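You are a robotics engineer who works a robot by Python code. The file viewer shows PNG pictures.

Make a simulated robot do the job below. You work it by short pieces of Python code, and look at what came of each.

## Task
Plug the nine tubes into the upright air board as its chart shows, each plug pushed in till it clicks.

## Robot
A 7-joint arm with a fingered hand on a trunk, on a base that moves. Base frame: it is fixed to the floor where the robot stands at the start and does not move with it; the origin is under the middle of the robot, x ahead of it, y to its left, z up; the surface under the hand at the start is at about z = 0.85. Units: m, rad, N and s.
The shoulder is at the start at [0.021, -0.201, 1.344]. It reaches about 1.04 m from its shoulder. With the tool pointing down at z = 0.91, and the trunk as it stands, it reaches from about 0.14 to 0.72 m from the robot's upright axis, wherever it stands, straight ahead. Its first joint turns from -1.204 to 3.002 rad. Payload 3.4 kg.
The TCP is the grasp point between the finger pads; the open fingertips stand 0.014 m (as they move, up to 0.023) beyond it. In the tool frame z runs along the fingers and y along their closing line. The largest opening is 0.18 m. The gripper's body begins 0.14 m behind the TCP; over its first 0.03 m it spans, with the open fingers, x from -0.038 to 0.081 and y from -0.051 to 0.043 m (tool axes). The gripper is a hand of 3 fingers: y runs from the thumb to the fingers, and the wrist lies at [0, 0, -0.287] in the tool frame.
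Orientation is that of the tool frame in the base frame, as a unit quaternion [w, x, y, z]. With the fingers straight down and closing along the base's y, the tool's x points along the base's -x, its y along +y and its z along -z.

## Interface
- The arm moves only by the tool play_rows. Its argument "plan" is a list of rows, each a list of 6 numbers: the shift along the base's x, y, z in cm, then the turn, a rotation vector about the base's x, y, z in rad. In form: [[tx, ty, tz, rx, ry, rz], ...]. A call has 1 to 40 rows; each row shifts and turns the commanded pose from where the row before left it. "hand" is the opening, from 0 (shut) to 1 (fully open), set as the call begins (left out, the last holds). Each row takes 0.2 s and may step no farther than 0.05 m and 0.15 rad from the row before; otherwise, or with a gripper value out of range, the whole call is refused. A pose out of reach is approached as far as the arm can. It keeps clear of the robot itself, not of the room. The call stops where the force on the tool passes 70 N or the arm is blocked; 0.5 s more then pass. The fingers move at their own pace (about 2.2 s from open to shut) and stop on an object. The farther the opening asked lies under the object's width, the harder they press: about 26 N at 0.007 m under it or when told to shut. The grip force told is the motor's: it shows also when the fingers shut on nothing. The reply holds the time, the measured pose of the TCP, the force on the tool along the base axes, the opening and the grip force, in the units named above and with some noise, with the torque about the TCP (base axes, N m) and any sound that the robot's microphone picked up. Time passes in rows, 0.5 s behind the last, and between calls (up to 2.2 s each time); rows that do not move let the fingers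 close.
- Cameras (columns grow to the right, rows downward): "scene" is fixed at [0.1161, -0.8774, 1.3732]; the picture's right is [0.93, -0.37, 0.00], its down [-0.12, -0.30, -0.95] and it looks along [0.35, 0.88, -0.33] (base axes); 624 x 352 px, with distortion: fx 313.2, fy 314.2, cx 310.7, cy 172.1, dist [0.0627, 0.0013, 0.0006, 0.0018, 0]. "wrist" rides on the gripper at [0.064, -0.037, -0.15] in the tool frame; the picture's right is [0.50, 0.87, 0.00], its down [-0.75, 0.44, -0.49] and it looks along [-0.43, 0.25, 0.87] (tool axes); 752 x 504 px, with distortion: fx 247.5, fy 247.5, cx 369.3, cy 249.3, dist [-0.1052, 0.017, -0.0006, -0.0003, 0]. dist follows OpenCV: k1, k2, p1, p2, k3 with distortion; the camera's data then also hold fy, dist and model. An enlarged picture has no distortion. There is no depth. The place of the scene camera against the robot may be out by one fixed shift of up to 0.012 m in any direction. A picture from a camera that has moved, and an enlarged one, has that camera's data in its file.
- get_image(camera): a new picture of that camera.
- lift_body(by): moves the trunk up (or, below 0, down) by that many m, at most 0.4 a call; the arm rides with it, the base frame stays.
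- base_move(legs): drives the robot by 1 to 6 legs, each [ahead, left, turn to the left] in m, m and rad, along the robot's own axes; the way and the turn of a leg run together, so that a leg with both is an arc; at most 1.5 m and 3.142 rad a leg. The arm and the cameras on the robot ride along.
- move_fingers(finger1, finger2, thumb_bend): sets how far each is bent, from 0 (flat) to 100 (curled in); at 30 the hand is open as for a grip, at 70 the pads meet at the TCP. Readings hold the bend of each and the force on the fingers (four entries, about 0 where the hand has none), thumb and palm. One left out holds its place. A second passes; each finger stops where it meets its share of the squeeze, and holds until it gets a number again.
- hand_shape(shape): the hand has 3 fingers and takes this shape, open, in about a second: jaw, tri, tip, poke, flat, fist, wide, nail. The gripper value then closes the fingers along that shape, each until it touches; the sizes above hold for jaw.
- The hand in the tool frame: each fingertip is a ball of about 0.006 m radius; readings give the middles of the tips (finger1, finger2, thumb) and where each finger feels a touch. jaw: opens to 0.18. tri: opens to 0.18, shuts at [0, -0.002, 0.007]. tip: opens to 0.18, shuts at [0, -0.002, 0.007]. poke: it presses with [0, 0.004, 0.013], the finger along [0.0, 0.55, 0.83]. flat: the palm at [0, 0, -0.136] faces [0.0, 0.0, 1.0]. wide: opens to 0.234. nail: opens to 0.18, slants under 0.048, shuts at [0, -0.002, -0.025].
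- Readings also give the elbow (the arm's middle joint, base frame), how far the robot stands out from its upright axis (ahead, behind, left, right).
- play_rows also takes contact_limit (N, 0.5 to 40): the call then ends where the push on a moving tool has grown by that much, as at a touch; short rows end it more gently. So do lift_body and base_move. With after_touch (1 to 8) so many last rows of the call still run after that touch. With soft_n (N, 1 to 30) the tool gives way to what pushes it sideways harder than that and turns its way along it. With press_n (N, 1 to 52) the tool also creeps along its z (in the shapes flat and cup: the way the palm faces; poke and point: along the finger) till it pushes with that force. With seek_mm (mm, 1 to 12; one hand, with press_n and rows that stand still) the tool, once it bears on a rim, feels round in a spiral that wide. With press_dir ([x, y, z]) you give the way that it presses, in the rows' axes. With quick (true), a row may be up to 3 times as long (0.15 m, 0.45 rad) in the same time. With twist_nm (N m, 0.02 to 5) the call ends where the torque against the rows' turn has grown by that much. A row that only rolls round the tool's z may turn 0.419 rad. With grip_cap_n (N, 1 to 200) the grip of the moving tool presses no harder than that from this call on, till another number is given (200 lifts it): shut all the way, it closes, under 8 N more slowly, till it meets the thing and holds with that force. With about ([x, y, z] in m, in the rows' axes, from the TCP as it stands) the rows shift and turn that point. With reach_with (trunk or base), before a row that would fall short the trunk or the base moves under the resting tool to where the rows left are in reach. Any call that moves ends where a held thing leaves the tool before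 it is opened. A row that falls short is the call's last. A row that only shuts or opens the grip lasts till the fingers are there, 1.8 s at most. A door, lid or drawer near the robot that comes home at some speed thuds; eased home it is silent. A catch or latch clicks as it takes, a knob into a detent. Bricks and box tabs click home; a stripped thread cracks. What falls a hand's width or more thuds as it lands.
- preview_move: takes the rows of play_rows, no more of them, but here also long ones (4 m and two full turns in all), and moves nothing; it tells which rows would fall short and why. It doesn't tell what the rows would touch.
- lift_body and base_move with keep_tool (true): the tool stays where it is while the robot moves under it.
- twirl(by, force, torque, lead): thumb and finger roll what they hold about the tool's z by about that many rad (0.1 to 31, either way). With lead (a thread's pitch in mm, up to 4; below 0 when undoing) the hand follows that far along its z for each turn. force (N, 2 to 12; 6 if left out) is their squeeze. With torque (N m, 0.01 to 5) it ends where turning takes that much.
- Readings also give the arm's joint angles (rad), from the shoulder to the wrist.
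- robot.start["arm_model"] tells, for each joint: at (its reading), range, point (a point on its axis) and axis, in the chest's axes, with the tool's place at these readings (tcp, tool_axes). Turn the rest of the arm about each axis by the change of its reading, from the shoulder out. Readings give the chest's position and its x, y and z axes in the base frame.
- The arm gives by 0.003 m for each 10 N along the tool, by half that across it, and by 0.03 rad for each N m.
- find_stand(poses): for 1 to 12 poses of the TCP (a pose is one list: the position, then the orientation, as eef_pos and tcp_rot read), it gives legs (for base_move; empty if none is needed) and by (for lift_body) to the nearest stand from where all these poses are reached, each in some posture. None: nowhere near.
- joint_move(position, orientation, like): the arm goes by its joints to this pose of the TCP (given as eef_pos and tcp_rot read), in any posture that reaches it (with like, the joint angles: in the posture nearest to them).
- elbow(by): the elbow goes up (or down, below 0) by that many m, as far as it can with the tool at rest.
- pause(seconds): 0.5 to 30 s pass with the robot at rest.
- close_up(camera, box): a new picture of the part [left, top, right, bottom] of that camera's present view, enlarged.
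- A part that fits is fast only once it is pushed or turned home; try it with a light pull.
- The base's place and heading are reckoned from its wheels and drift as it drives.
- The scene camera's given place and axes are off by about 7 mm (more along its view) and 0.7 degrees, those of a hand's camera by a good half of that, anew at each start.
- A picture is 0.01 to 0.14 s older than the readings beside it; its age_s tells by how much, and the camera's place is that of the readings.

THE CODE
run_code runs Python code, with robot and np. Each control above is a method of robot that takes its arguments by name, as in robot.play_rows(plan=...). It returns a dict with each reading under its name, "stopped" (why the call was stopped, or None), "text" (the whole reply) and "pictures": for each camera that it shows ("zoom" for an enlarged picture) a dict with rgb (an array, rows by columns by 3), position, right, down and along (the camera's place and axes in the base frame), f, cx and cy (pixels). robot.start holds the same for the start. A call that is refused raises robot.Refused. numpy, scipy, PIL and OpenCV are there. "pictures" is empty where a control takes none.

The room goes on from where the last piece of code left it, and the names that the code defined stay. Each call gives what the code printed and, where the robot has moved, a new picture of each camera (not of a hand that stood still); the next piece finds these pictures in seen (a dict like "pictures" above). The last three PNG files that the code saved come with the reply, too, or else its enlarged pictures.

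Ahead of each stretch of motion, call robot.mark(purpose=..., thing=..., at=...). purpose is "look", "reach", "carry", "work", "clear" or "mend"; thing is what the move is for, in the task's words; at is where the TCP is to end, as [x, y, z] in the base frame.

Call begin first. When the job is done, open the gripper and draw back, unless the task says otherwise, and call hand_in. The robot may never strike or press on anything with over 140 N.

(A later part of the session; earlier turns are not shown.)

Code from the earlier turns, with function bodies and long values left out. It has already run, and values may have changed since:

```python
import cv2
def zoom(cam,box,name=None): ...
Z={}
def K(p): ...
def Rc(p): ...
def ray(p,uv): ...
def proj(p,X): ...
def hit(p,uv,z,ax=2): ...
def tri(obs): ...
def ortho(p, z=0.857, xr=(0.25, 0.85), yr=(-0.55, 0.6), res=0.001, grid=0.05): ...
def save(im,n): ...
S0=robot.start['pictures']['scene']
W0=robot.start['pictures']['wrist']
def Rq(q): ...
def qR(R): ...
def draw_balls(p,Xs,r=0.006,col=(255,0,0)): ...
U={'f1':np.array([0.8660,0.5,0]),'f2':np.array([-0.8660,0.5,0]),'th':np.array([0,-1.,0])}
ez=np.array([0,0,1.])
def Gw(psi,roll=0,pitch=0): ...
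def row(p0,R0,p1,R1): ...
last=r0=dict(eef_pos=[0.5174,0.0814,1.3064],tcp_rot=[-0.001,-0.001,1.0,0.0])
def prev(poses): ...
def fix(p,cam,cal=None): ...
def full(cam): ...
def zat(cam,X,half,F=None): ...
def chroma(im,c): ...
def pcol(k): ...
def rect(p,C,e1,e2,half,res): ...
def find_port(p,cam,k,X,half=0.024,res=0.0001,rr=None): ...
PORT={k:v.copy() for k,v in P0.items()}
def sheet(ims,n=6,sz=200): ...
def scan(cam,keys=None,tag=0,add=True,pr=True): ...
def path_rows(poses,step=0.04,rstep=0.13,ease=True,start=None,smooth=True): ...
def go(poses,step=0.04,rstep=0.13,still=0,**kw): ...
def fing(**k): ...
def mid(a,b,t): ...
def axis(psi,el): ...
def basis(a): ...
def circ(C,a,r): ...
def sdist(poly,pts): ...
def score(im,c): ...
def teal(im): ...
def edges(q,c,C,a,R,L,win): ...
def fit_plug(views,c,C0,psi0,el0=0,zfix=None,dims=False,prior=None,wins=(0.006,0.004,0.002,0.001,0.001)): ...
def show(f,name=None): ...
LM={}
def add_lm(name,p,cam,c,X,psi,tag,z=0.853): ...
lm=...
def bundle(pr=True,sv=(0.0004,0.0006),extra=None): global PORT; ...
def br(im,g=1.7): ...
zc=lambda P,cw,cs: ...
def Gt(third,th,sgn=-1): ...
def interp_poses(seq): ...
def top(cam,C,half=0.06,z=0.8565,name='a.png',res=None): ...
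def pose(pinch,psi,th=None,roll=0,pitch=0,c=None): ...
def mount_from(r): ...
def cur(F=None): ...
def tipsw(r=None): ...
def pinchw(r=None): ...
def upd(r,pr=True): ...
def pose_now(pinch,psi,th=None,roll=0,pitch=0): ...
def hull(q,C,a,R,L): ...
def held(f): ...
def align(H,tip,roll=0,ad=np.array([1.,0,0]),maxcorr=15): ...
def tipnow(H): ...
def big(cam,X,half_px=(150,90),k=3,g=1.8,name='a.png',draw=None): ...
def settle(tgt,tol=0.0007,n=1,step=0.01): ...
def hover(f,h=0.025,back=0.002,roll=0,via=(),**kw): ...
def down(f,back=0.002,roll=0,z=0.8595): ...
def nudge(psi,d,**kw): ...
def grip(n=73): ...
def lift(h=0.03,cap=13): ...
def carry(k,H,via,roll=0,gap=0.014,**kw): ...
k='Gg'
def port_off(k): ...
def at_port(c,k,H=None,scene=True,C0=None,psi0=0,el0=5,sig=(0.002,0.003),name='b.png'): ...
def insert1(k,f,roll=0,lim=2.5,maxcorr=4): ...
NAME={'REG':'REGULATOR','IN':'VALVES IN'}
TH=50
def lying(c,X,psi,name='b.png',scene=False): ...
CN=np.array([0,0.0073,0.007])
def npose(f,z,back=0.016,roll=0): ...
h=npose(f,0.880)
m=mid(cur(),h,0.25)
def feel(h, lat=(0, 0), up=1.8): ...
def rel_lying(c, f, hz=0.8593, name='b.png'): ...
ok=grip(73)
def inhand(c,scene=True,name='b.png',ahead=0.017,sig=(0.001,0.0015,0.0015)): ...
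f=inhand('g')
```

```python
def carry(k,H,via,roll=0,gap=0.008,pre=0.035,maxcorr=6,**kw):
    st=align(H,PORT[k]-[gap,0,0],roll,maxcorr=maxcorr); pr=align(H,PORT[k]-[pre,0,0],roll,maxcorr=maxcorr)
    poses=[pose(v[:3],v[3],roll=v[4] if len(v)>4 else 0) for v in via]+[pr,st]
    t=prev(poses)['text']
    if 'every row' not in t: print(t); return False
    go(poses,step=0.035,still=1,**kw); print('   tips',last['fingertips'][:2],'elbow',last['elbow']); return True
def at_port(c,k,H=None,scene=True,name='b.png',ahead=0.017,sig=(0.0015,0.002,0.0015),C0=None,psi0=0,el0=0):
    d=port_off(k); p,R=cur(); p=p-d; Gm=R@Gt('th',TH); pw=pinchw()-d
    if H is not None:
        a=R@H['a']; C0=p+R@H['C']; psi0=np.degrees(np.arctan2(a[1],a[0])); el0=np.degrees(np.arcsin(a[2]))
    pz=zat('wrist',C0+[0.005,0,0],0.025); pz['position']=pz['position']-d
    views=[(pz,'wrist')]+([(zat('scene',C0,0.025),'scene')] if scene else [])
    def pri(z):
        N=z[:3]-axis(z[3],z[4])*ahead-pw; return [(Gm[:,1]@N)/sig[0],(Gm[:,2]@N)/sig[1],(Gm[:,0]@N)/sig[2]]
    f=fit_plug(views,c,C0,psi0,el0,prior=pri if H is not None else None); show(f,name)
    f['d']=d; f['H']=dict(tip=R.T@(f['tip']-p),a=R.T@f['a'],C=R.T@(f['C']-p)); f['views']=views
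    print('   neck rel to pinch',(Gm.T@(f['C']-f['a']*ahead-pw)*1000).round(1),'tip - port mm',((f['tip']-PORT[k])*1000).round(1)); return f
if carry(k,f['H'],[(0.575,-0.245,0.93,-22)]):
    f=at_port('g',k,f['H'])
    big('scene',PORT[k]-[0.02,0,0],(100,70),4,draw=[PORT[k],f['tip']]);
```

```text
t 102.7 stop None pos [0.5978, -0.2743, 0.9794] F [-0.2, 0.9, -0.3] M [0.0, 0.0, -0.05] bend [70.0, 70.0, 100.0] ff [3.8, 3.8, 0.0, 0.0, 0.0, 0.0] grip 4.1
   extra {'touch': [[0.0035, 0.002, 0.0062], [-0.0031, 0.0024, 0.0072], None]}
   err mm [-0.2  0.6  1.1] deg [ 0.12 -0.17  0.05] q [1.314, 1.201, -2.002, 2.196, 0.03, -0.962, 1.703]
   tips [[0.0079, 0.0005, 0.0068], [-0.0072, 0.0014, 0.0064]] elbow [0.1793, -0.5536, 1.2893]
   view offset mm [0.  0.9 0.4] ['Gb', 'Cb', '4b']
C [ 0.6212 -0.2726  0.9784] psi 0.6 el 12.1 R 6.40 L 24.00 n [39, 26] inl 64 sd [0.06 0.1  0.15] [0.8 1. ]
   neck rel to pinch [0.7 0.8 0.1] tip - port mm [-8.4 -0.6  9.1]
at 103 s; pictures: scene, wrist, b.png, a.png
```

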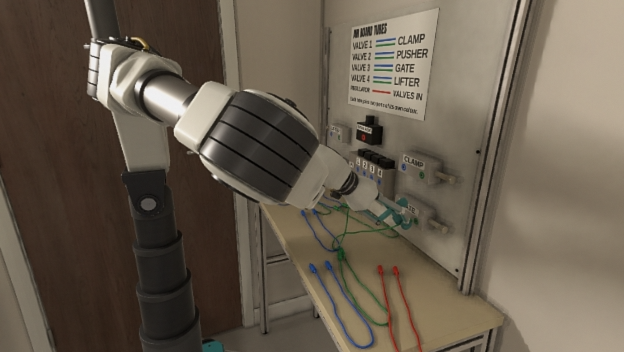

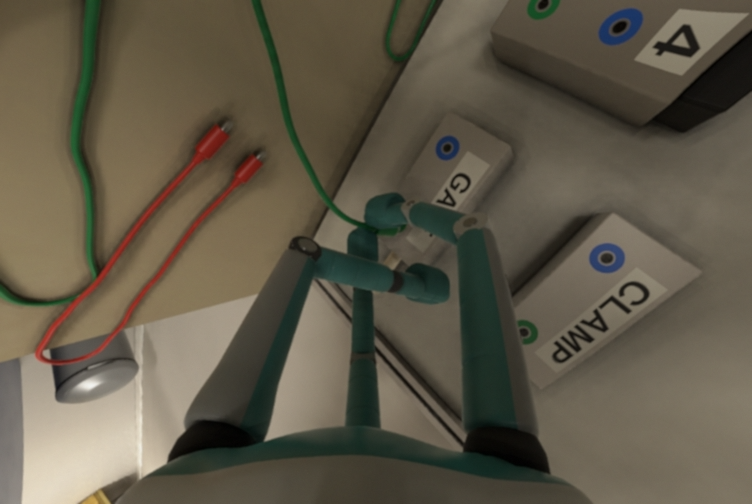

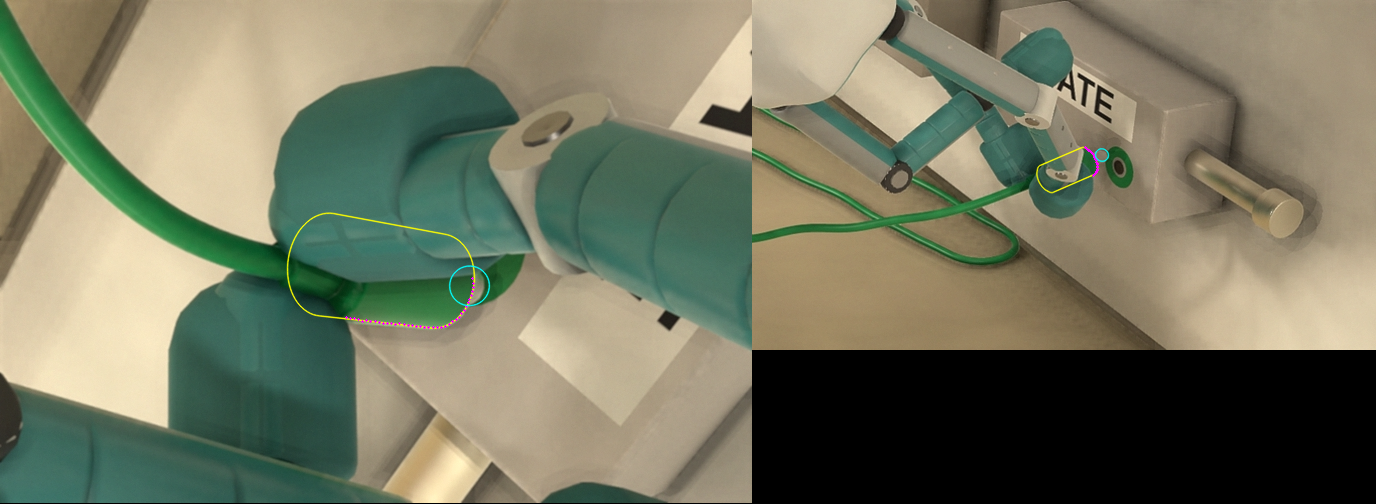

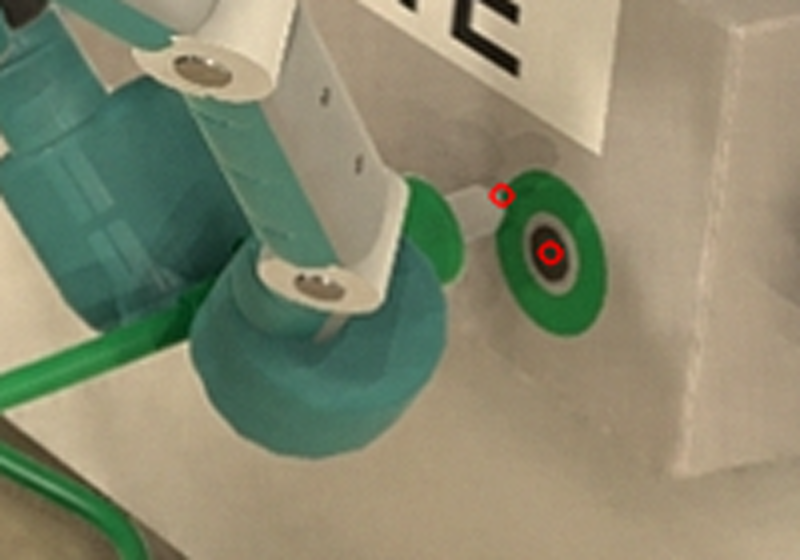

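```python
grip(73)
f=at_port('g',k,f['H'])
robot.mark(purpose='work',thing='plug into port '+NAME[k],at=[0.612,-0.274,0.98])
go([align(f['H'],PORT[k]+f['d']-[0.005,0,0],maxcorr=5)],step=0.006,rstep=0.05,still=1)
f=at_port('g',k,f['H'])
big('scene',PORT[k]-[0.02,0,0],(100,70),4,draw=[PORT[k],f['tip']]);
```

```text
t 103.5 stop None pos [0.5981, -0.2741, 0.979] F [0.13, -0.23, 0.21] M [-0.02, -0.01, -0.01] bend [70.0, 70.0, 100.0] ff [6.5, 6.5, 0.1, 0.0, 0.0, 0.1] grip 6.4
   extra {'touch': [[0.0039, 0.0042, 0.0062], [-0.0029, 0.003, 0.0071], None]}
   tips [[0.0071, 0.0033, 0.0062], [-0.0063, 0.0022, 0.0059]] [0.9769 0.9762]
   view offset mm [0.  0.8 0.6] ['Gb', 'Cb', '4b']
C [ 0.623  -0.2723  0.9802] psi 0.2 el 12.5 R 6.40 L 24.00 n [39, 30] inl 66 sd [0.07 0.11 0.15] [0.8 1. ]
   neck rel to pinch [1.5 0.9 0.6] tip - port mm [-6.6 -0.5 11. ]
t 104.7 stop None pos [0.5991, -0.2735, 0.9712] F [-0.5, -0.6, 0.0] M [0.01, -0.03, -0.01] bend [70.0, 70.0, 100.0] ff [6.4, 6.4, 0.0, 0.1, 0.1, 0.0] grip 6.8
   extra {'touch': [[0.0031, 0.0045, 0.0065], [-0.0026, 0.004, 0.0072], None]}
   err mm [-0.8 -0.6 -1.4] deg [-0.13  0.06  0.21] q [1.386, 1.175, -2.026, 2.192, 0.206, -0.963, 1.618]
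   view offset mm [ 0.  -0.1 -1. ] ['Gb', 'Cb', '4g', '4b']
C [ 0.6239 -0.2715  0.9711] psi -0.2 el 7.3 R 6.40 L 24.00 n [39, 22] inl 58 sd [0.06 0.15 0.22] [1.3 1.7]
   neck rel to pinch [ 1.4  1.2 -0.5] tip - port mm [-5.4  0.2 -0.1]
at 105 s; pictures: scene, wrist, b.png, a.png
```

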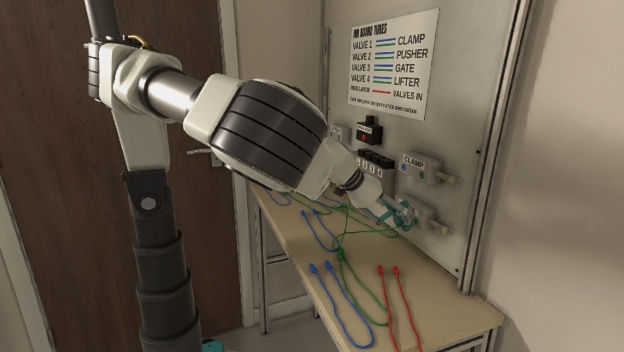

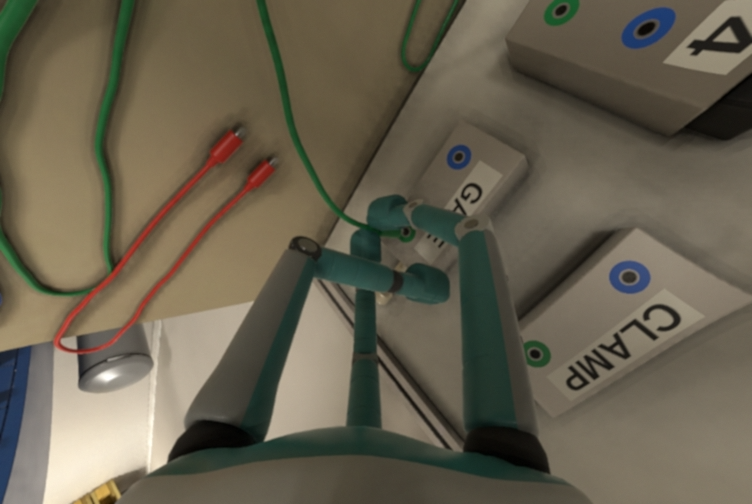

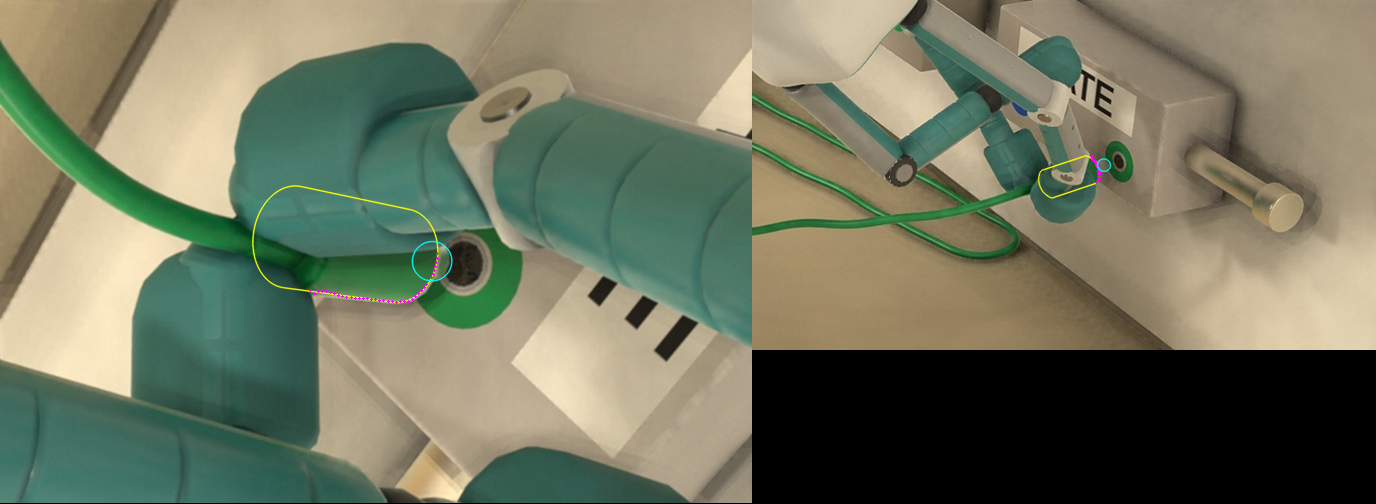

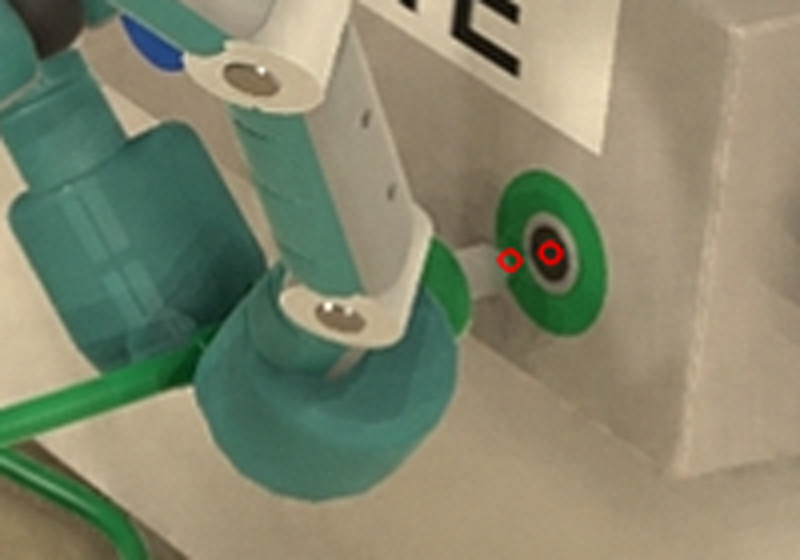

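```python
def slide(k,f,lim=2.5,extra=0.007):
    e=(PORT[k]-f['tip'])*100; n=int(np.ceil((e[0]+extra*100)/0.2))
    rows=[[0.15,float(e[1]),float(e[2]),0,0,0]]+[[0.2,0,0,0,0,0]]*(n-1)
    upd(robot.play_rows(plan=rows,contact_limit=lim)); print('   tips',last['fingertips'][:2])
slide(k,f)
f=at_port('g',k,f['H'])
big('scene',PORT[k]-[0.02,0,0],(100,70),4,draw=[PORT[k],f['tip']]);
```

```text
t 106.6 stop stopped in row 7: the force on the tool changed by as much as was asked; the commanded pose now lies on the row's line, as far along as the tool got pos [0.6082, -0.2743, 0.9711] F [0.0, 0.8, -0.6] M [0.01, 0.01, 0.02] bend [70.0, 70.0, 100.0] ff [6.6, 6.2, 0.0, 0.0, 0.0, 0.0] grip 6.9
   extra {'touch': [[0.0032, 0.0038, 0.0055], [-0.003, 0.0043, 0.0061], None], 'stopped in row 7': "the force on the tool changed by as much as was asked; the commanded pose now lies on the row's line, as far along as the tool got"}
   tips [[0.0071, 0.0033, 0.0062], [-0.0068, 0.0041, 0.0059]]
   view offset mm [0.  0.3 0.6] ['Gb', 'Cb', '4b']
C [ 0.6328 -0.2724  0.971 ] psi -0.0 el 6.3 R 6.40 L 24.00 n [35, 12] inl 43 sd [0.09 0.22 0.32] [1.7 2.5]
   neck rel to pinch [ 2.4  1.3 -0.2] tip - port mm [ 3.6 -0.6 -0.6]
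at 107 s; pictures: scene, wrist, b.png, a.png
```

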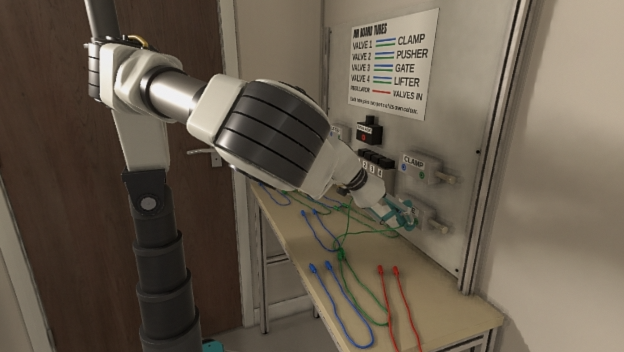

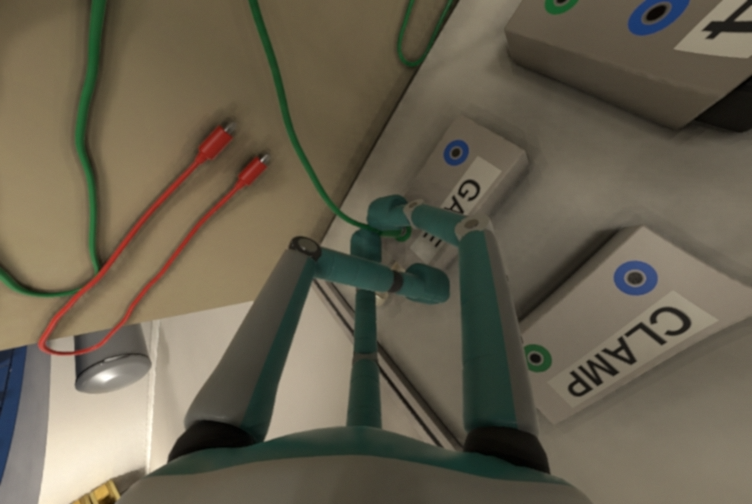

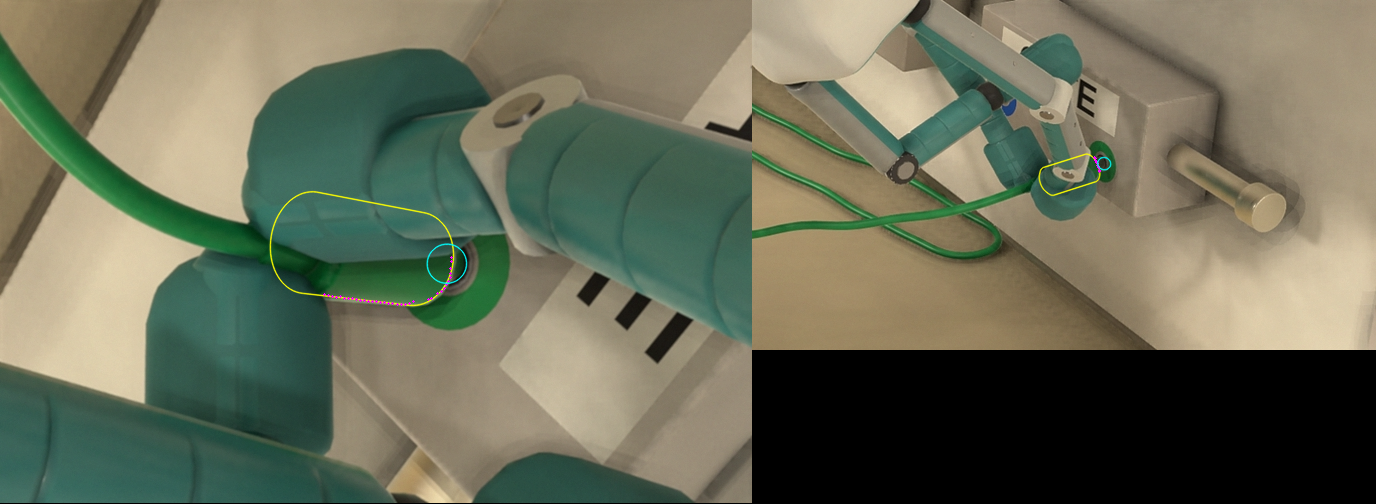

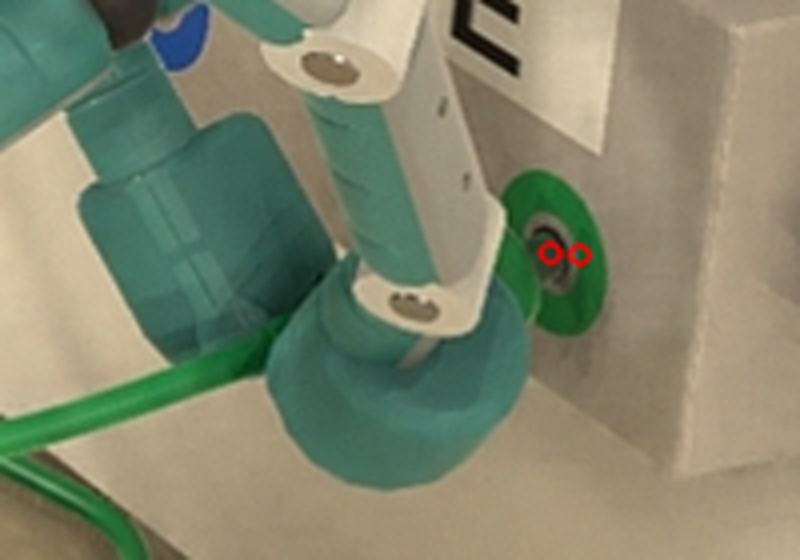

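```python
def press(k,f,n=14,comp=5.5,still=3):
    N=f['tip']-f['a']*0.039; e=(PORT[k]-N)*1000; print('   level by',e[1:].round(1))
    rows=[[0,e[1]/20,e[2]/20,0,0,0]]*2+[[0,0,comp/30,0,0,0]]*3+[[0]*6]*still
    r=upd(robot.play_rows(plan=[[float(x) for x in r_] for r_ in rows],press_n=n,press_dir=[1,0,0])); print('   tips',last['fingertips'][:2],'pinch-port',((pinchw()-PORT[k])*1000).round(1)); return r.get('heard')
h=press(k,f)
big('scene',PORT[k]-[0.02,0,0],(100,70),4,draw=[PORT[k]]);
save(br(zat('wrist',PORT[k]-[0.015,0,0],0.025)['rgb']),'b.png')
```

```text
level by [0.6 4.8]
t 108.5 stop None pos [0.6156, -0.2735, 0.9805] F [-9.06, -0.19, -1.75] M [-0.02, 0.08, 0.01] bend [71.0, 71.0, 100.0] ff [7.3, 8.3, 0.0, 0.1, 0.1, 0.0] grip 7.8
   extra {'touch': [[0.0042, -0.0007, 0.0069], [-0.0051, -0.0003, 0.0077], None]}
   tips [[0.0078, -0.0028, 0.0051], [-0.0079, -0.0032, 0.0039]] pinch-port [-36.   -1.3  -0.6]
at 108 s; pictures: scene, wrist, a.png, b.png
```

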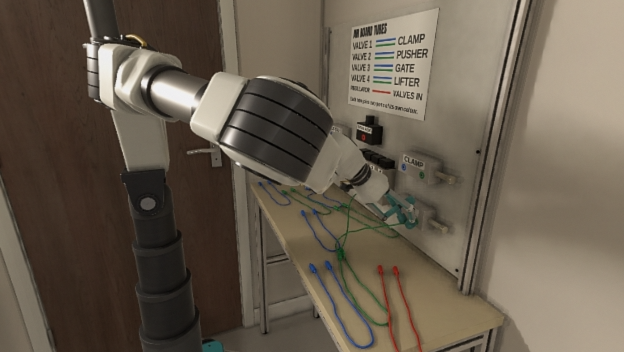

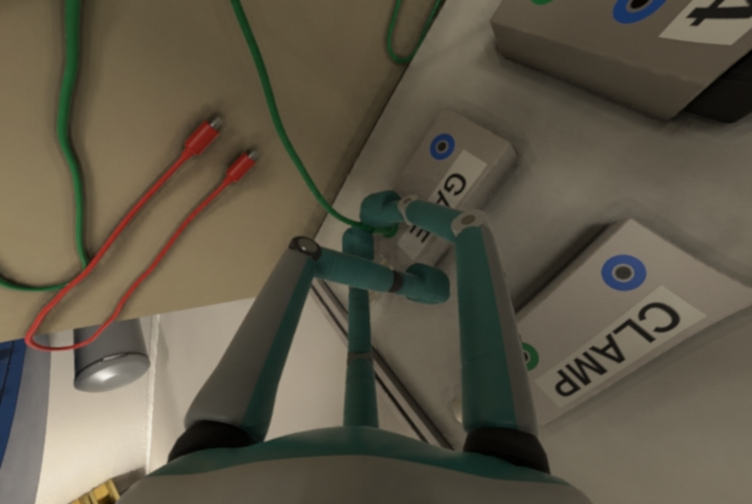

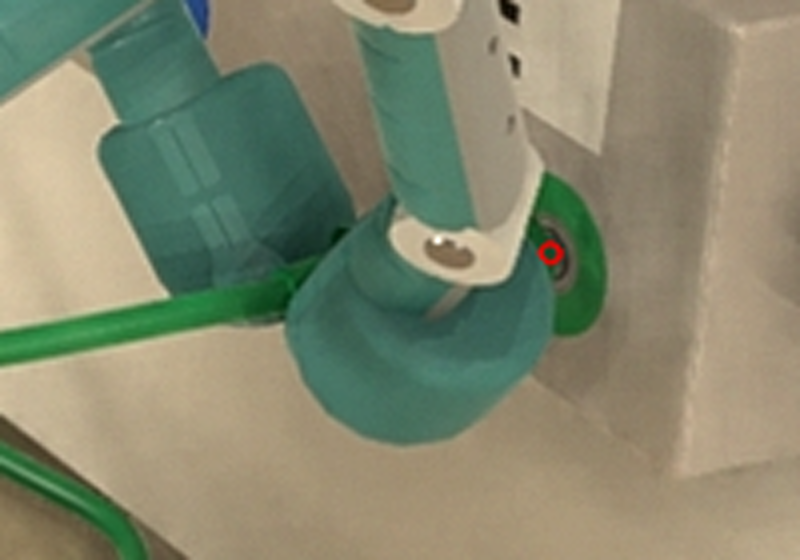

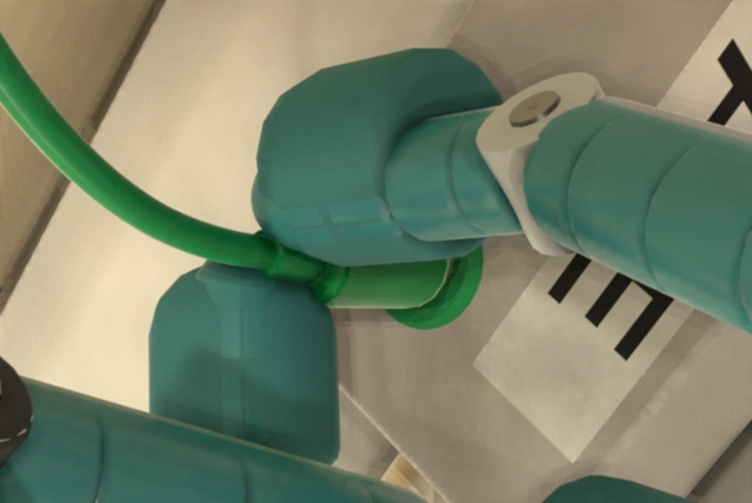

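```python
r=upd(robot.play_rows(plan=[[0]*6]*8,press_n=16,press_dir=[1,0,0])); print('   tips',last['fingertips'][:2],'pinch-port',((pinchw()-PORT[k])*1000).round(1))
big('scene',PORT[k]-[0.02,0,0],(100,70),4,draw=[PORT[k]]);
save(br(zat('wrist',PORT[k]-[0.015,0,0],0.025)['rgb']),'b.png')
```

```text
t 110.4 stop None pos [0.6228, -0.2731, 0.9788] F [-10.84, 0.02, -0.66] M [0.05, 0.08, 0.0] bend [71.0, 71.0, 100.0] ff [8.9, 9.1, 0.0, 0.1, 0.0, 0.0] grip 8.7
   extra {'touch': [[0.0052, -0.0021, 0.0073], [-0.005, -0.002, 0.0072], None], 'heard': 'snap'}
   tips [[0.0079, -0.0053, 0.0041], [-0.0073, -0.0044, 0.0047]] pinch-port [-29.2  -0.5  -0.9]
at 110 s; pictures: scene, wrist, a.png, b.png
```

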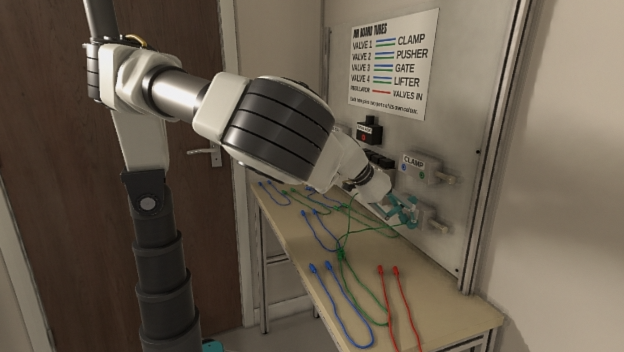

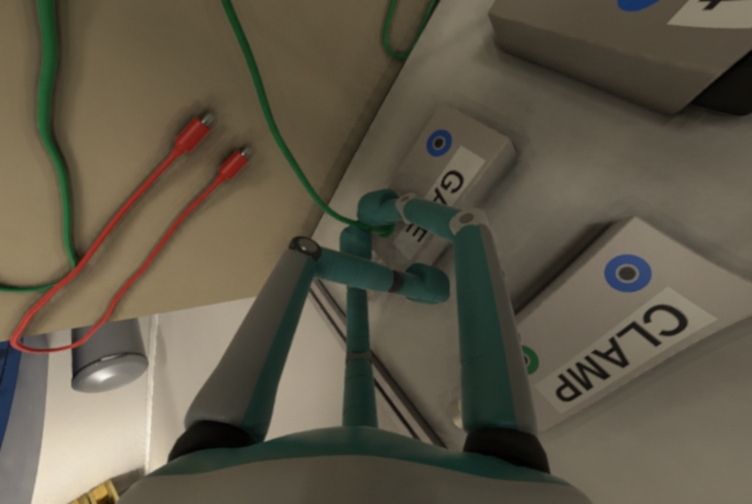

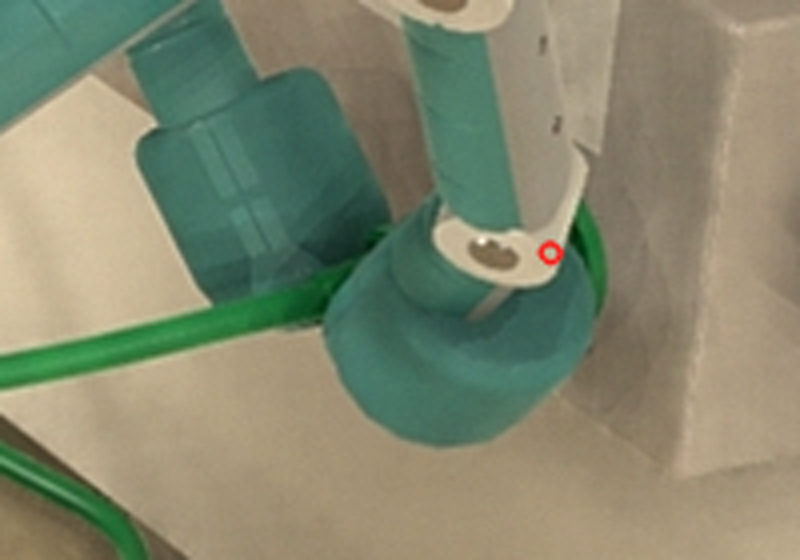

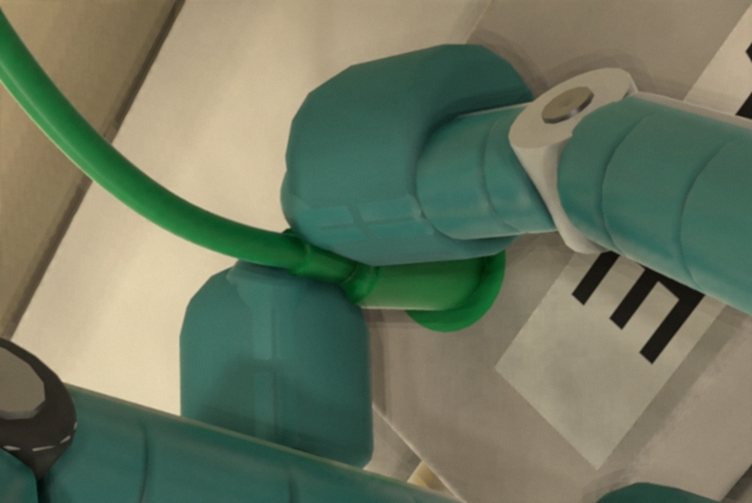

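```python
def tug(k):
    pw=pinchw(); dz=-5.0
    rows=[[-0.3,0,dz/30,0,0,0]]*3+[[0]*6]*3
    upd(robot.play_rows(plan=rows,press_n=2.5,press_dir=[-1,0,0])); print('   tips',last['fingertips'][:2],'pinch-port',((pinchw()-PORT[k])*1000).round(1))
def let_go(k,n=66.5):
    robot.mark(purpose='clear',thing='plug in port '+NAME[k],at=[float(x) for x in PORT[k]+[-0.06,0,0.03]])
    fing(finger1=n,finger2=n)
tug(k); let_go(k)
big('scene',PORT[k]-[0.02,0,0],(100,70),4,draw=[PORT[k]]);
F=fix(full('wrist'),'wrist'); p,R=cur()
def onplane(uv,u,off):
    o,v=ray(F,uv); o=R.T@(o-p); v=R.T@v; n=np.cross(ez,u); n=n*np.sign(n@o); X=o+v*(off-n@o)/(n@v); return round(X@u,4),round(X[2],4)
print('f1 mid',onplane((483,223),U['f1'],0.008),'dist',onplane((420,205),U['f1'],0.007),'base',onplane((503,445),U['f1'],0.0))
print('th mid',onplane((303,245),U['th'],0.008),'dist',onplane((398,281),U['th'],0.0),'base',onplane((212,440),U['th'],0.0))
p_=fix(zoom('scene',[290,130,440,240]),'scene'); p_['rgb']=br(p_['rgb'],1.4)
im=p_['rgb']
for zz,rr in [(-0.14,0.045),(-0.187,0.045),(-0.24,0.045),(-0.287,0.05)]:
    im=draw_balls({**p_,'rgb':im},[p+R@[0,0,zz]],rr)
save(im,'b.png')
```

```text
t 111.8 stop None pos [0.6095, -0.2736, 0.9769] F [2.9, 0.32, -0.36] M [0.0, -0.01, 0.04] bend [70.0, 70.0, 100.0] ff [1.6, 1.3, 0.0, 0.0, 0.1, 0.0] grip 1.6
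   extra {'touch': [[0.0035, 0.0051, 0.0081], [-0.0017, 0.0052, 0.0081], None]}
   tips [[0.0066, 0.0032, 0.0058], [-0.0058, 0.0039, 0.0064]] pinch-port [-34.9   0.7   0.8]
t 112.8 stop None pos [0.6089, -0.2732, 0.9757] F [0.62, 0.11, -0.06] M [0.01, 0.01, -0.01] bend [66.0, 66.0, 100.0] ff [0.0, 0.0, 0.0, 0.1, 0.0, 0.1] grip 0.1
f1 mid (np.float64(0.0579), np.float64(-0.0716)) dist (np.float64(0.0404), np.float64(-0.0246)) base (np.float64(0.0339), np.float64(-0.1367))
th mid (np.float64(0.0329), np.float64(-0.0658)) dist (np.float64(-0.0222), np.float64(-0.0447)) base (np.float64(0.0332), np.float64(-0.1359))
at 113 s; pictures: scene, wrist, a.png, b.png
```

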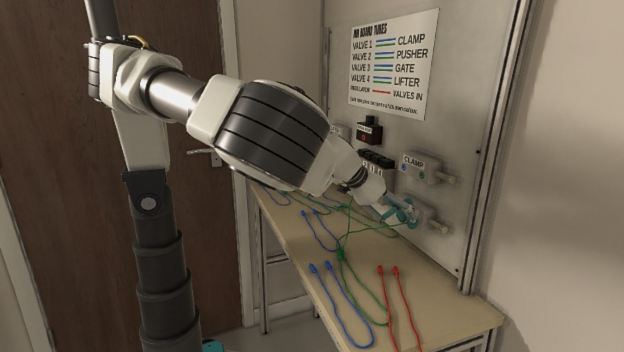

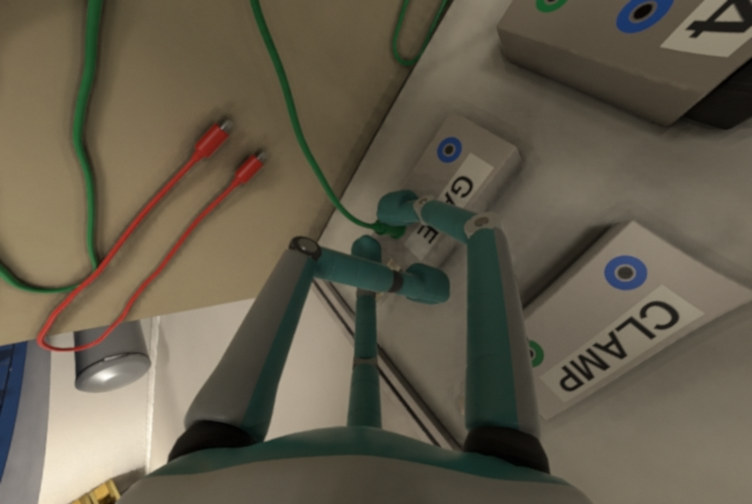

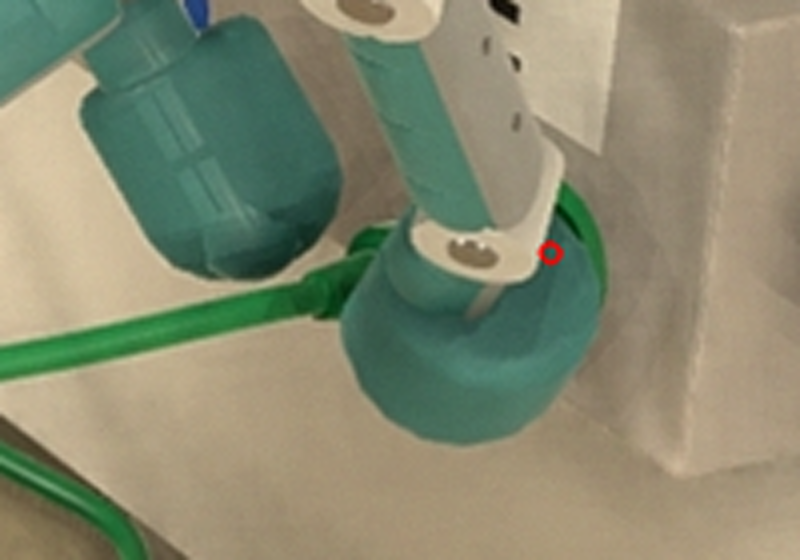

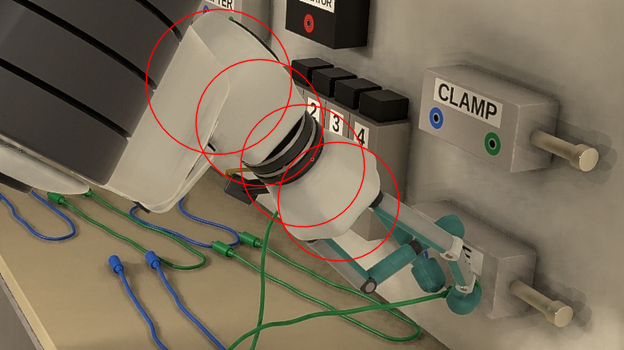

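```python
def front(p,x=0.6505,yr=(-0.45,0.45),zr=(0.85,1.25),res=0.001):
    ys=np.arange(yr[1],yr[0],-res); zs=np.arange(zr[1],zr[0],-res); Y,Zz=np.meshgrid(ys,zs)
    uv=proj(p,np.stack([np.full(Y.size,x),Y.ravel(),Zz.ravel()],1)).astype(np.float32)
    im=np.ascontiguousarray(br(cv2.remap(p['rgb'],uv[:,0].reshape(Y.shape),uv[:,1].reshape(Y.shape),cv2.INTER_CUBIC),1.4))
    for z in np.arange(0.85,1.25,0.05):
        r=int(round((zr[1]-z)/res)); cv2.putText(im,'%.2f'%z,(2,r+4),0,0.35,(255,255,0),1)
        for y in np.arange(-0.45,0.45,0.05): cv2.circle(im,(int(round((yr[1]-y)/res)),r),1,(255,255,0),-1)
    for y in np.arange(-0.4,0.45,0.05): cv2.putText(im,'%.2f'%y,(int(round((yr[1]-y)/res))-14,12),0,0.35,(255,255,0),1)
    return im
save(np.vstack([front(fix(S0,'scene')),front(fix(W0,'wrist'))]),'a.png')
def seg(a,b,r,n=None):
    a=np.array(a,float);b=np.array(b,float); n=n or max(2,int(np.linalg.norm(b-a)/r*1.5)+1)
    return [(*(a+(b-a)*t),r) for t in np.linspace(0,1,n)]
def hand_spheres(rt=0.0155):
    S=[];names=[]
    def add(l,n): S.extend(l); names.extend([n]*len(l))
    for nm in('f1','f2'):
        u=U[nm]; P=lambda r,z:u*r+ez*z; d=rt-0.0155
        add(seg(P(0.034,-0.136),P(0.058+d*0.4,-0.072),0.011),nm+'prox'); add(seg(P(0.058+d*0.4,-0.072),P(0.040+d*0.8,-0.025),0.009),nm+'mid')
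        add(seg(P(0.040+d*0.8,-0.025),P(rt,0.007),0.007),nm+'dist'); add(seg(P(rt+0.006,0.003),P(rt+0.014,-0.007),0.011),nm+'thim')
    u=U['th']; P=lambda r,z:u*r+ez*z
    add(seg(P(0.033,-0.136),P(0.033,-0.066),0.011),'thprox'); add(seg(P(0.033,-0.066),P(-0.022,-0.045),0.009),'thmid'); add(seg(P(-0.035,-0.039),P(-0.051,-0.036),0.012),'thtip')
    add(seg([0,0,-0.165],[0,0,-0.17],0.047),'palm'); add(seg([0,0,-0.2],[0,0,-0.25],0.042),'flange'); add([(0,0,-0.287,0.058)],'wrist')
    add(seg([0.064,-0.037,-0.158],[0.03,-0.017,-0.18],0.02),'cam')
    return np.array(S),names
BOX={'valve':([0.65,-0.114,0.944],[0.70,0.114,1.062]),'sol':([0.655,-0.11,1.06],[0.70,0.065,1.085]),'reg':([0.65,-0.03,1.118],[0.70,0.07,1.19]),'board':([0.70,-1,0.85],[0.8,1,2]),
     'postR':([0.675,-0.44,0.85],[0.72,-0.385,2]),'postL':([0.675,0.385,0.85],[0.72,0.44,2])}
for nm,s_,z_ in [('P',1,0.974),('L',1,1.104),('G',-1,0.974),('C',-1,1.104)]:
    ys=sorted([s_*0.173,s_*0.297]); BOX[nm]=([0.65,ys[0],z_-0.021],[0.70,ys[1],z_+0.04]); ys=sorted([s_*0.297,s_*0.36]); BOX[nm+'rod']=([0.662,ys[0],z_-0.004],[0.69,ys[1],z_+0.022])
DONE=['3g','Gg']
def clear(ps,rt=0.0155,skip=(),extra=(),n=3,pr=True):
    S,names=hand_spheres(rt); p,R=ps; W=p+S[:,:3]@R.T; out=[]
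    for b,(lo,hi) in BOX.items():
        d=np.linalg.norm(np.maximum(0,np.maximum(np.array(lo)-W,W-np.array(hi))),axis=1)-S[:,3]; i=d.argmin(); out.append((round(d[i]*1000),b,names[i]))
    for k_ in list(DONE)+list(extra):
        if k_ in skip: continue
        for t0,t1,r_,nm in[(0,0.024,0.0065,'plug'),(0.024,0.055,0.003,'tube')]:
            Q=np.array([PORT[k_]-[t,0,0] for t in np.linspace(t0,t1,8)]); d=np.linalg.norm(W[:,None]-Q[None],axis=2).min(1)-S[:,3]-r_; i=d.argmin(); out.append((round(d[i]*1000),k_+nm,names[i]))
    out.sort()
    if pr: print('   clear',out[:n])
    return out[0][0]
CC=np.array([0,0.003,0.0065])
for kk,ex in [('2g',['3b']),('4g',['3b']),('2b',['3b','1b','2g','1g']),('1g',['IN']),('IN',['1g','1b']),('IN',['1g']),('1b',['IN','2b']),('Pg',['Lg','Pb']),('REG',['1b','2b']),('2b',['REG'])]:
    for roll in(-30,0,30):
        print(kk,ex,roll,end=''); clear(pose(PORT[kk]+[-0.023,0,0.005],0,th=47,roll=roll,c=CC),extra=ex)
```

```text
2g ['3b'] -30   clear [(9, 'valve', 'f1thim'), (18, '3bplug', 'f2thim'), (20, '3btube', 'f2mid')]
2g ['3b'] 0   clear [(-6, '3btube', 'f2mid'), (1, '3bplug', 'f2mid'), (9, 'valve', 'f1thim')]
2g ['3b'] 30   clear [(-2, '3gplug', 'f2thim'), (-1, '3bplug', 'thtip'), (2, '3btube', 'thtip')]
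4g ['3b'] -30   clear [(-2, '3gplug', 'f1thim'), (-1, '3bplug', 'thtip'), (2, '3btube', 'thtip')]
4g ['3b'] 0   clear [(-6, '3btube', 'f1mid'), (1, '3bplug', 'f1mid'), (9, 'valve', 'f1thim')]
4g ['3b'] 30   clear [(9, 'valve', 'f1thim'), (17, '3bplug', 'f1thim'), (20, '3btube', 'f1mid')]
2b ['3b', '1b', '2g', '1g'] -30   clear [(-1, '1bplug', 'f1thim'), (2, '1btube', 'f1thim'), (9, 'valve', 'f1thim')]
2b ['3b', '1b', '2g', '1g'] 0   clear [(9, 'valve', 'f1thim'), (12, '1bplug', 'f1thim'), (12, '3bplug', 'f2thim')]
2b ['3b', '1b', '2g', '1g'] 30   clear [(-2, '3bplug', 'f2thim'), (2, '3btube', 'f2thim'), (9, 'valve', 'f1thim')]
1g ['IN'] -30   clear [(-6, 'INtube', 'f1mid'), (-3, 'INplug', 'f1mid'), (9, 'valve', 'f1thim')]
1g ['IN'] 0   clear [(4, 'INplug', 'f1thim'), (7, 'INtube', 'f1mid'), (9, 'valve', 'f1thim')]
1g ['IN'] 30   clear [(9, 'valve', 'f1thim'), (17, 'INplug', 'f1thim'), (21, 'INtube', 'f1thim')]
IN ['1g', '1b'] -30   clear [(9, 'valve', 'f1thim'), (17, '1bplug', 'f2thim'), (21, '1btube', 'f2thim')]
IN ['1g', '1b'] 0   clear [(4, '1bplug', 'f2thim'), (7, '1btube', 'f2mid'), (9, 'valve', 'f1thim')]
IN ['1g', '1b'] 30   clear [(-6, '1btube', 'f2mid'), (-3, '1bplug', 'f2mid'), (9, 'valve', 'f1thim')]
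IN ['1g'] -30   clear [(9, 'valve', 'f1thim'), (33, 'sol', 'f2thim'), (40, '1gplug', 'f2thim')]
IN ['1g'] 0   clear [(9, 'valve', 'f1thim'), (25, 'sol', 'thtip'), (29, '1gplug', 'f2thim')]
IN ['1g'] 30   clear [(9, 'valve', 'f1thim'), (15, 'sol', 'thtip'), (18, '1gplug', 'f2thim')]
1b ['IN', '2b'] -30   clear [(9, 'valve', 'f1thim'), (16, 'sol', 'thtip'), (18, 'INplug', 'f1thim')]
1b ['IN', '2b'] 0   clear [(9, 'valve', 'f1thim'), (12, '2bplug', 'f2thim'), (15, 'sol', 'thtip')]
1b ['IN', '2b'] 30   clear [(-2, '2bplug', 'f2thim'), (2, '2btube', 'f2thim'), (9, 'valve', 'f1thim')]
Pg ['Lg', 'Pb'] -30   clear [(10, 'P', 'f1thim'), (16, 'Pbplug', 'f1mid'), (17, 'Pbtube', 'f1mid')]
Pg ['Lg', 'Pb'] 0   clear [(10, 'P', 'f1thim'), (34, 'L', 'thtip'), (34, 'Pbplug', 'f1thim')]
Pg ['Lg', 'Pb'] 30   clear [(10, 'P', 'f1thim'), (23, 'Lgtube', 'f1prox'), (36, 'Lgplug', 'f1prox')]
REG ['1b', '2b'] -30   clear [(9, 'reg', 'f1thim'), (53, 'sol', 'f1thim'), (59, 'board', 'f1thim')]
REG ['1b', '2b'] 0   clear [(9, 'reg', 'f1thim'), (59, 'board', 'f1thim'), (62, 'sol', 'f1dist')]
REG ['1b', '2b'] 30   clear [(9, 'reg', 'f1thim'), (53, 'sol', 'f2thim'), (59, 'board', 'f1thim')]
2b ['REG'] -30   clear [(9, 'valve', 'f1thim'), (14, 'sol', 'thtip'), (22, 'REGtube', 'f2prox')]
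2b ['REG'] 0   clear [(9, 'valve', 'f1thim'), (15, 'sol', 'thtip'), (22, 'reg', 'thtip')]
2b ['REG'] 30   clear [(9, 'valve', 'f1thim'), (14, 'sol', 'thtip'), (17, 'REGtube', 'f1prox')]
at 113 s; pictures: a.png
```

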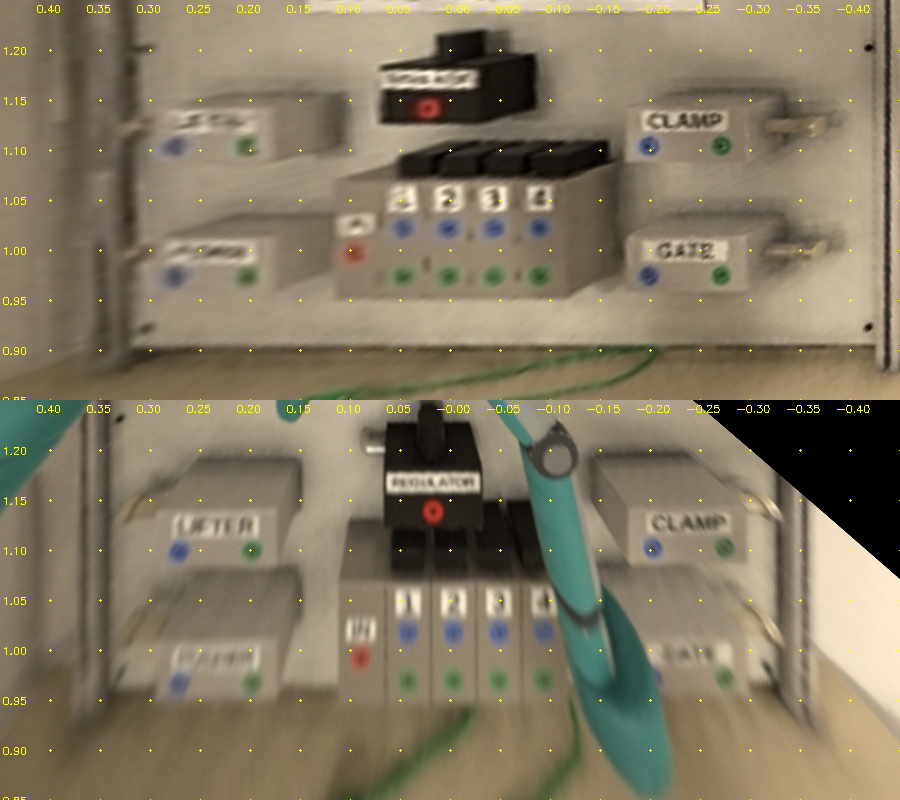

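```python
BOX['valve']=([0.65,-0.114,0.950],[0.70,0.116,1.073]); BOX['sol']=([0.655,-0.11,1.07],[0.70,0.065,1.095]); BOX['reg']=([0.65,-0.03,1.122],[0.70,0.07,1.19])
for nm,z_ in [('P',0.974),('L',1.104),('G',0.974),('C',1.104)]: BOX[nm][0][2]=z_-0.017
for n,X,psi in [('B3a',(0.566,0.315),125),('B3b',(0.60,0.337),120),('G4a',(0.456,0.31),103),('G4b',(0.50,0.324),103),('B4a',(0.39,0.445),90),('B4b',(0.43,0.445),90)]:
    f_=fit_plug([(Z['w2'],'wrist')],n[0].lower(),np.array([*X,0.8565]),psi,zfix=0.8565); LM[n]=f_['C']; lm[n]=(n[0].lower(),X,f_['psi']); print(n,end=' '); show(f_)
for n in ['B3a','B3b','G4a','G4b','B4a','B4b']: LY=LM.pop(n); lm[n]=(lm[n][0],LY[:2],lm[n][2])
for n,X,psi in [('G3a',LM['G3a'],106),('G3b',LM['G3b'],106),('B3a',lm['B3a'][1],lm['B3a'][2]),('B3b',lm['B3b'][1],lm['B3b'][2])]:
    print(n)
    for th in (-40,-25,-10,0,10,20,30):
        print('  th',th,[clear(pose([X[0],X[1],0.859],psi,th=th,roll=-r_,c=CC),rt=0.02,pr=False) for r_ in (0,5,10,15,20,25,30)])
```

```text
B3a C [0.5678 0.3201 0.8565] psi 121.1 el -0.0 R 6.39 L 24.00 n [113] inl 44 sd [0.04 0.06 0.02] [0.3 0.1]
B3b C [0.6047 0.3439 0.8565] psi 120.2 el -0.0 R 6.39 L 24.00 n [112] inl 53 sd [0.04 0.05 0.02] [0.4 0.1]
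G4a C [0.4579 0.3172 0.8565] psi 107.6 el -0.0 R 6.39 L 24.00 n [113] inl 81 sd [0.03 0.03 0.02] [0.3 0.1]
G4b C [0.4999 0.33   0.8565] psi 104.4 el -0.0 R 6.39 L 24.00 n [113] inl 53 sd [0.03 0.05 0.02] [0.3 0.1]
B4a C [0.39   0.445  0.8565] psi 90.0 el 0.0 R 6.40 L 24.00 n [0] inl 0 sd [10.   10.    0.02] [17.2  0.1]
B4b C [0.4311 0.4392 0.8565] psi 100.9 el 0.0 R 6.40 L 24.00 n [71] inl 15 sd [0.07 0.13 0.02] [0.4 0.1]
G3a
  th -40 [33, 37, 40, 42, 44, 46, 48]
  th -25 [19, 24, 29, 33, 37, 42, 47]
  th -10 [11, 25, 29, 32, 36, 41, 45]
  th 0 [-3, 13, 17, 22, 28, 35, 41]
  th 10 [-22, 2, 8, 15, 23, 31, 39]
  th 20 [-36, -13, 4, 12, 20, 28, 36]
  th 30 [-36, -19, 0, 5, 4, 5, 8]
G3b
  th -40 [-8, 2, 7, 11, 15, 18, 21]
  th -25 [-19, -11, -7, -1, 4, 8, 12]
  th -10 [-29, -13, -1, 9, 11, 13, 17]
  th 0 [-39, -24, -10, 4, 7, 10, 12]
  th 10 [-58, -40, -19, -11, -8, -4, 0]
  th 20 [-58, -54, -32, -15, -11, -11, -6]
  th 30 [-47, -47, -38, -26, -14, -11, -10]
B3a
  th -40 [85, 86, 87, 88, 89, 90, 91]
  th -25 [75, 80, 85, 89, 90, 92, 94]
  th -10 [60, 68, 74, 80, 85, 91, 95]
  th 0 [26, 45, 60, 72, 79, 84, 90]
  th 10 [-4, 18, 39, 56, 68, 77, 82]
  th 20 [-29, -9, 12, 32, 50, 61, 71]
  th 30 [-53, -34, -15, 5, 25, 42, 53]
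B3b
  th -40 [44, 45, 45, 46, 47, 48, 49]
  th -25 [44, 45, 46, 47, 48, 49, 51]
  th -10 [30, 38, 43, 47, 49, 51, 52]
  th 0 [4, 15, 30, 38, 44, 51, 53]
  th 10 [-39, -18, 3, 20, 32, 43, 50]
  th 20 [-58, -44, -23, -3, 15, 26, 37]
  th 30 [-58, -58, -50, -31, -13, 6, 17]
at 113 s; pictures: none, as the robot has not moved
```

```python
top('scene',[0.48,-0.185],0.06,name='a.png'); 
Fs=full('scene')
fb=fit_plug([(zat('scene',[0.4885,-0.168,0.8565],0.03),'scene')],'g',np.array([0.4885,-0.168,0.8565]),79,zfix=0.8565,wins=(0.003,0.002,0.001,0.001)); show(fb)
fa=fit_plug([(zat('scene',[0.471,-0.188,0.8565],0.03),'scene')],'g',np.array([0.471,-0.188,0.8565]),68,zfix=0.8565,wins=(0.003,0.002,0.001,0.001)); show(fa)
save(np.hstack([fb['ims'][0],fa['ims'][0]]),'b.png')
save(br(zoom('scene',[290,190,440,300])['rgb'],1.4),'c.png')
```

```text
C [ 0.4874 -0.1698  0.8565] psi 78.3 el -0.0 R 6.40 L 24.00 n [74] inl 52 sd [0.05 0.08 0.02] [0.3 0.1]
C [ 0.4706 -0.1892  0.8565] psi 66.8 el -0.0 R 6.39 L 24.00 n [87] inl 60 sd [0.06 0.09 0.02] [0.2 0.1]
at 113 s; pictures: a.png, b.png, c.png
```

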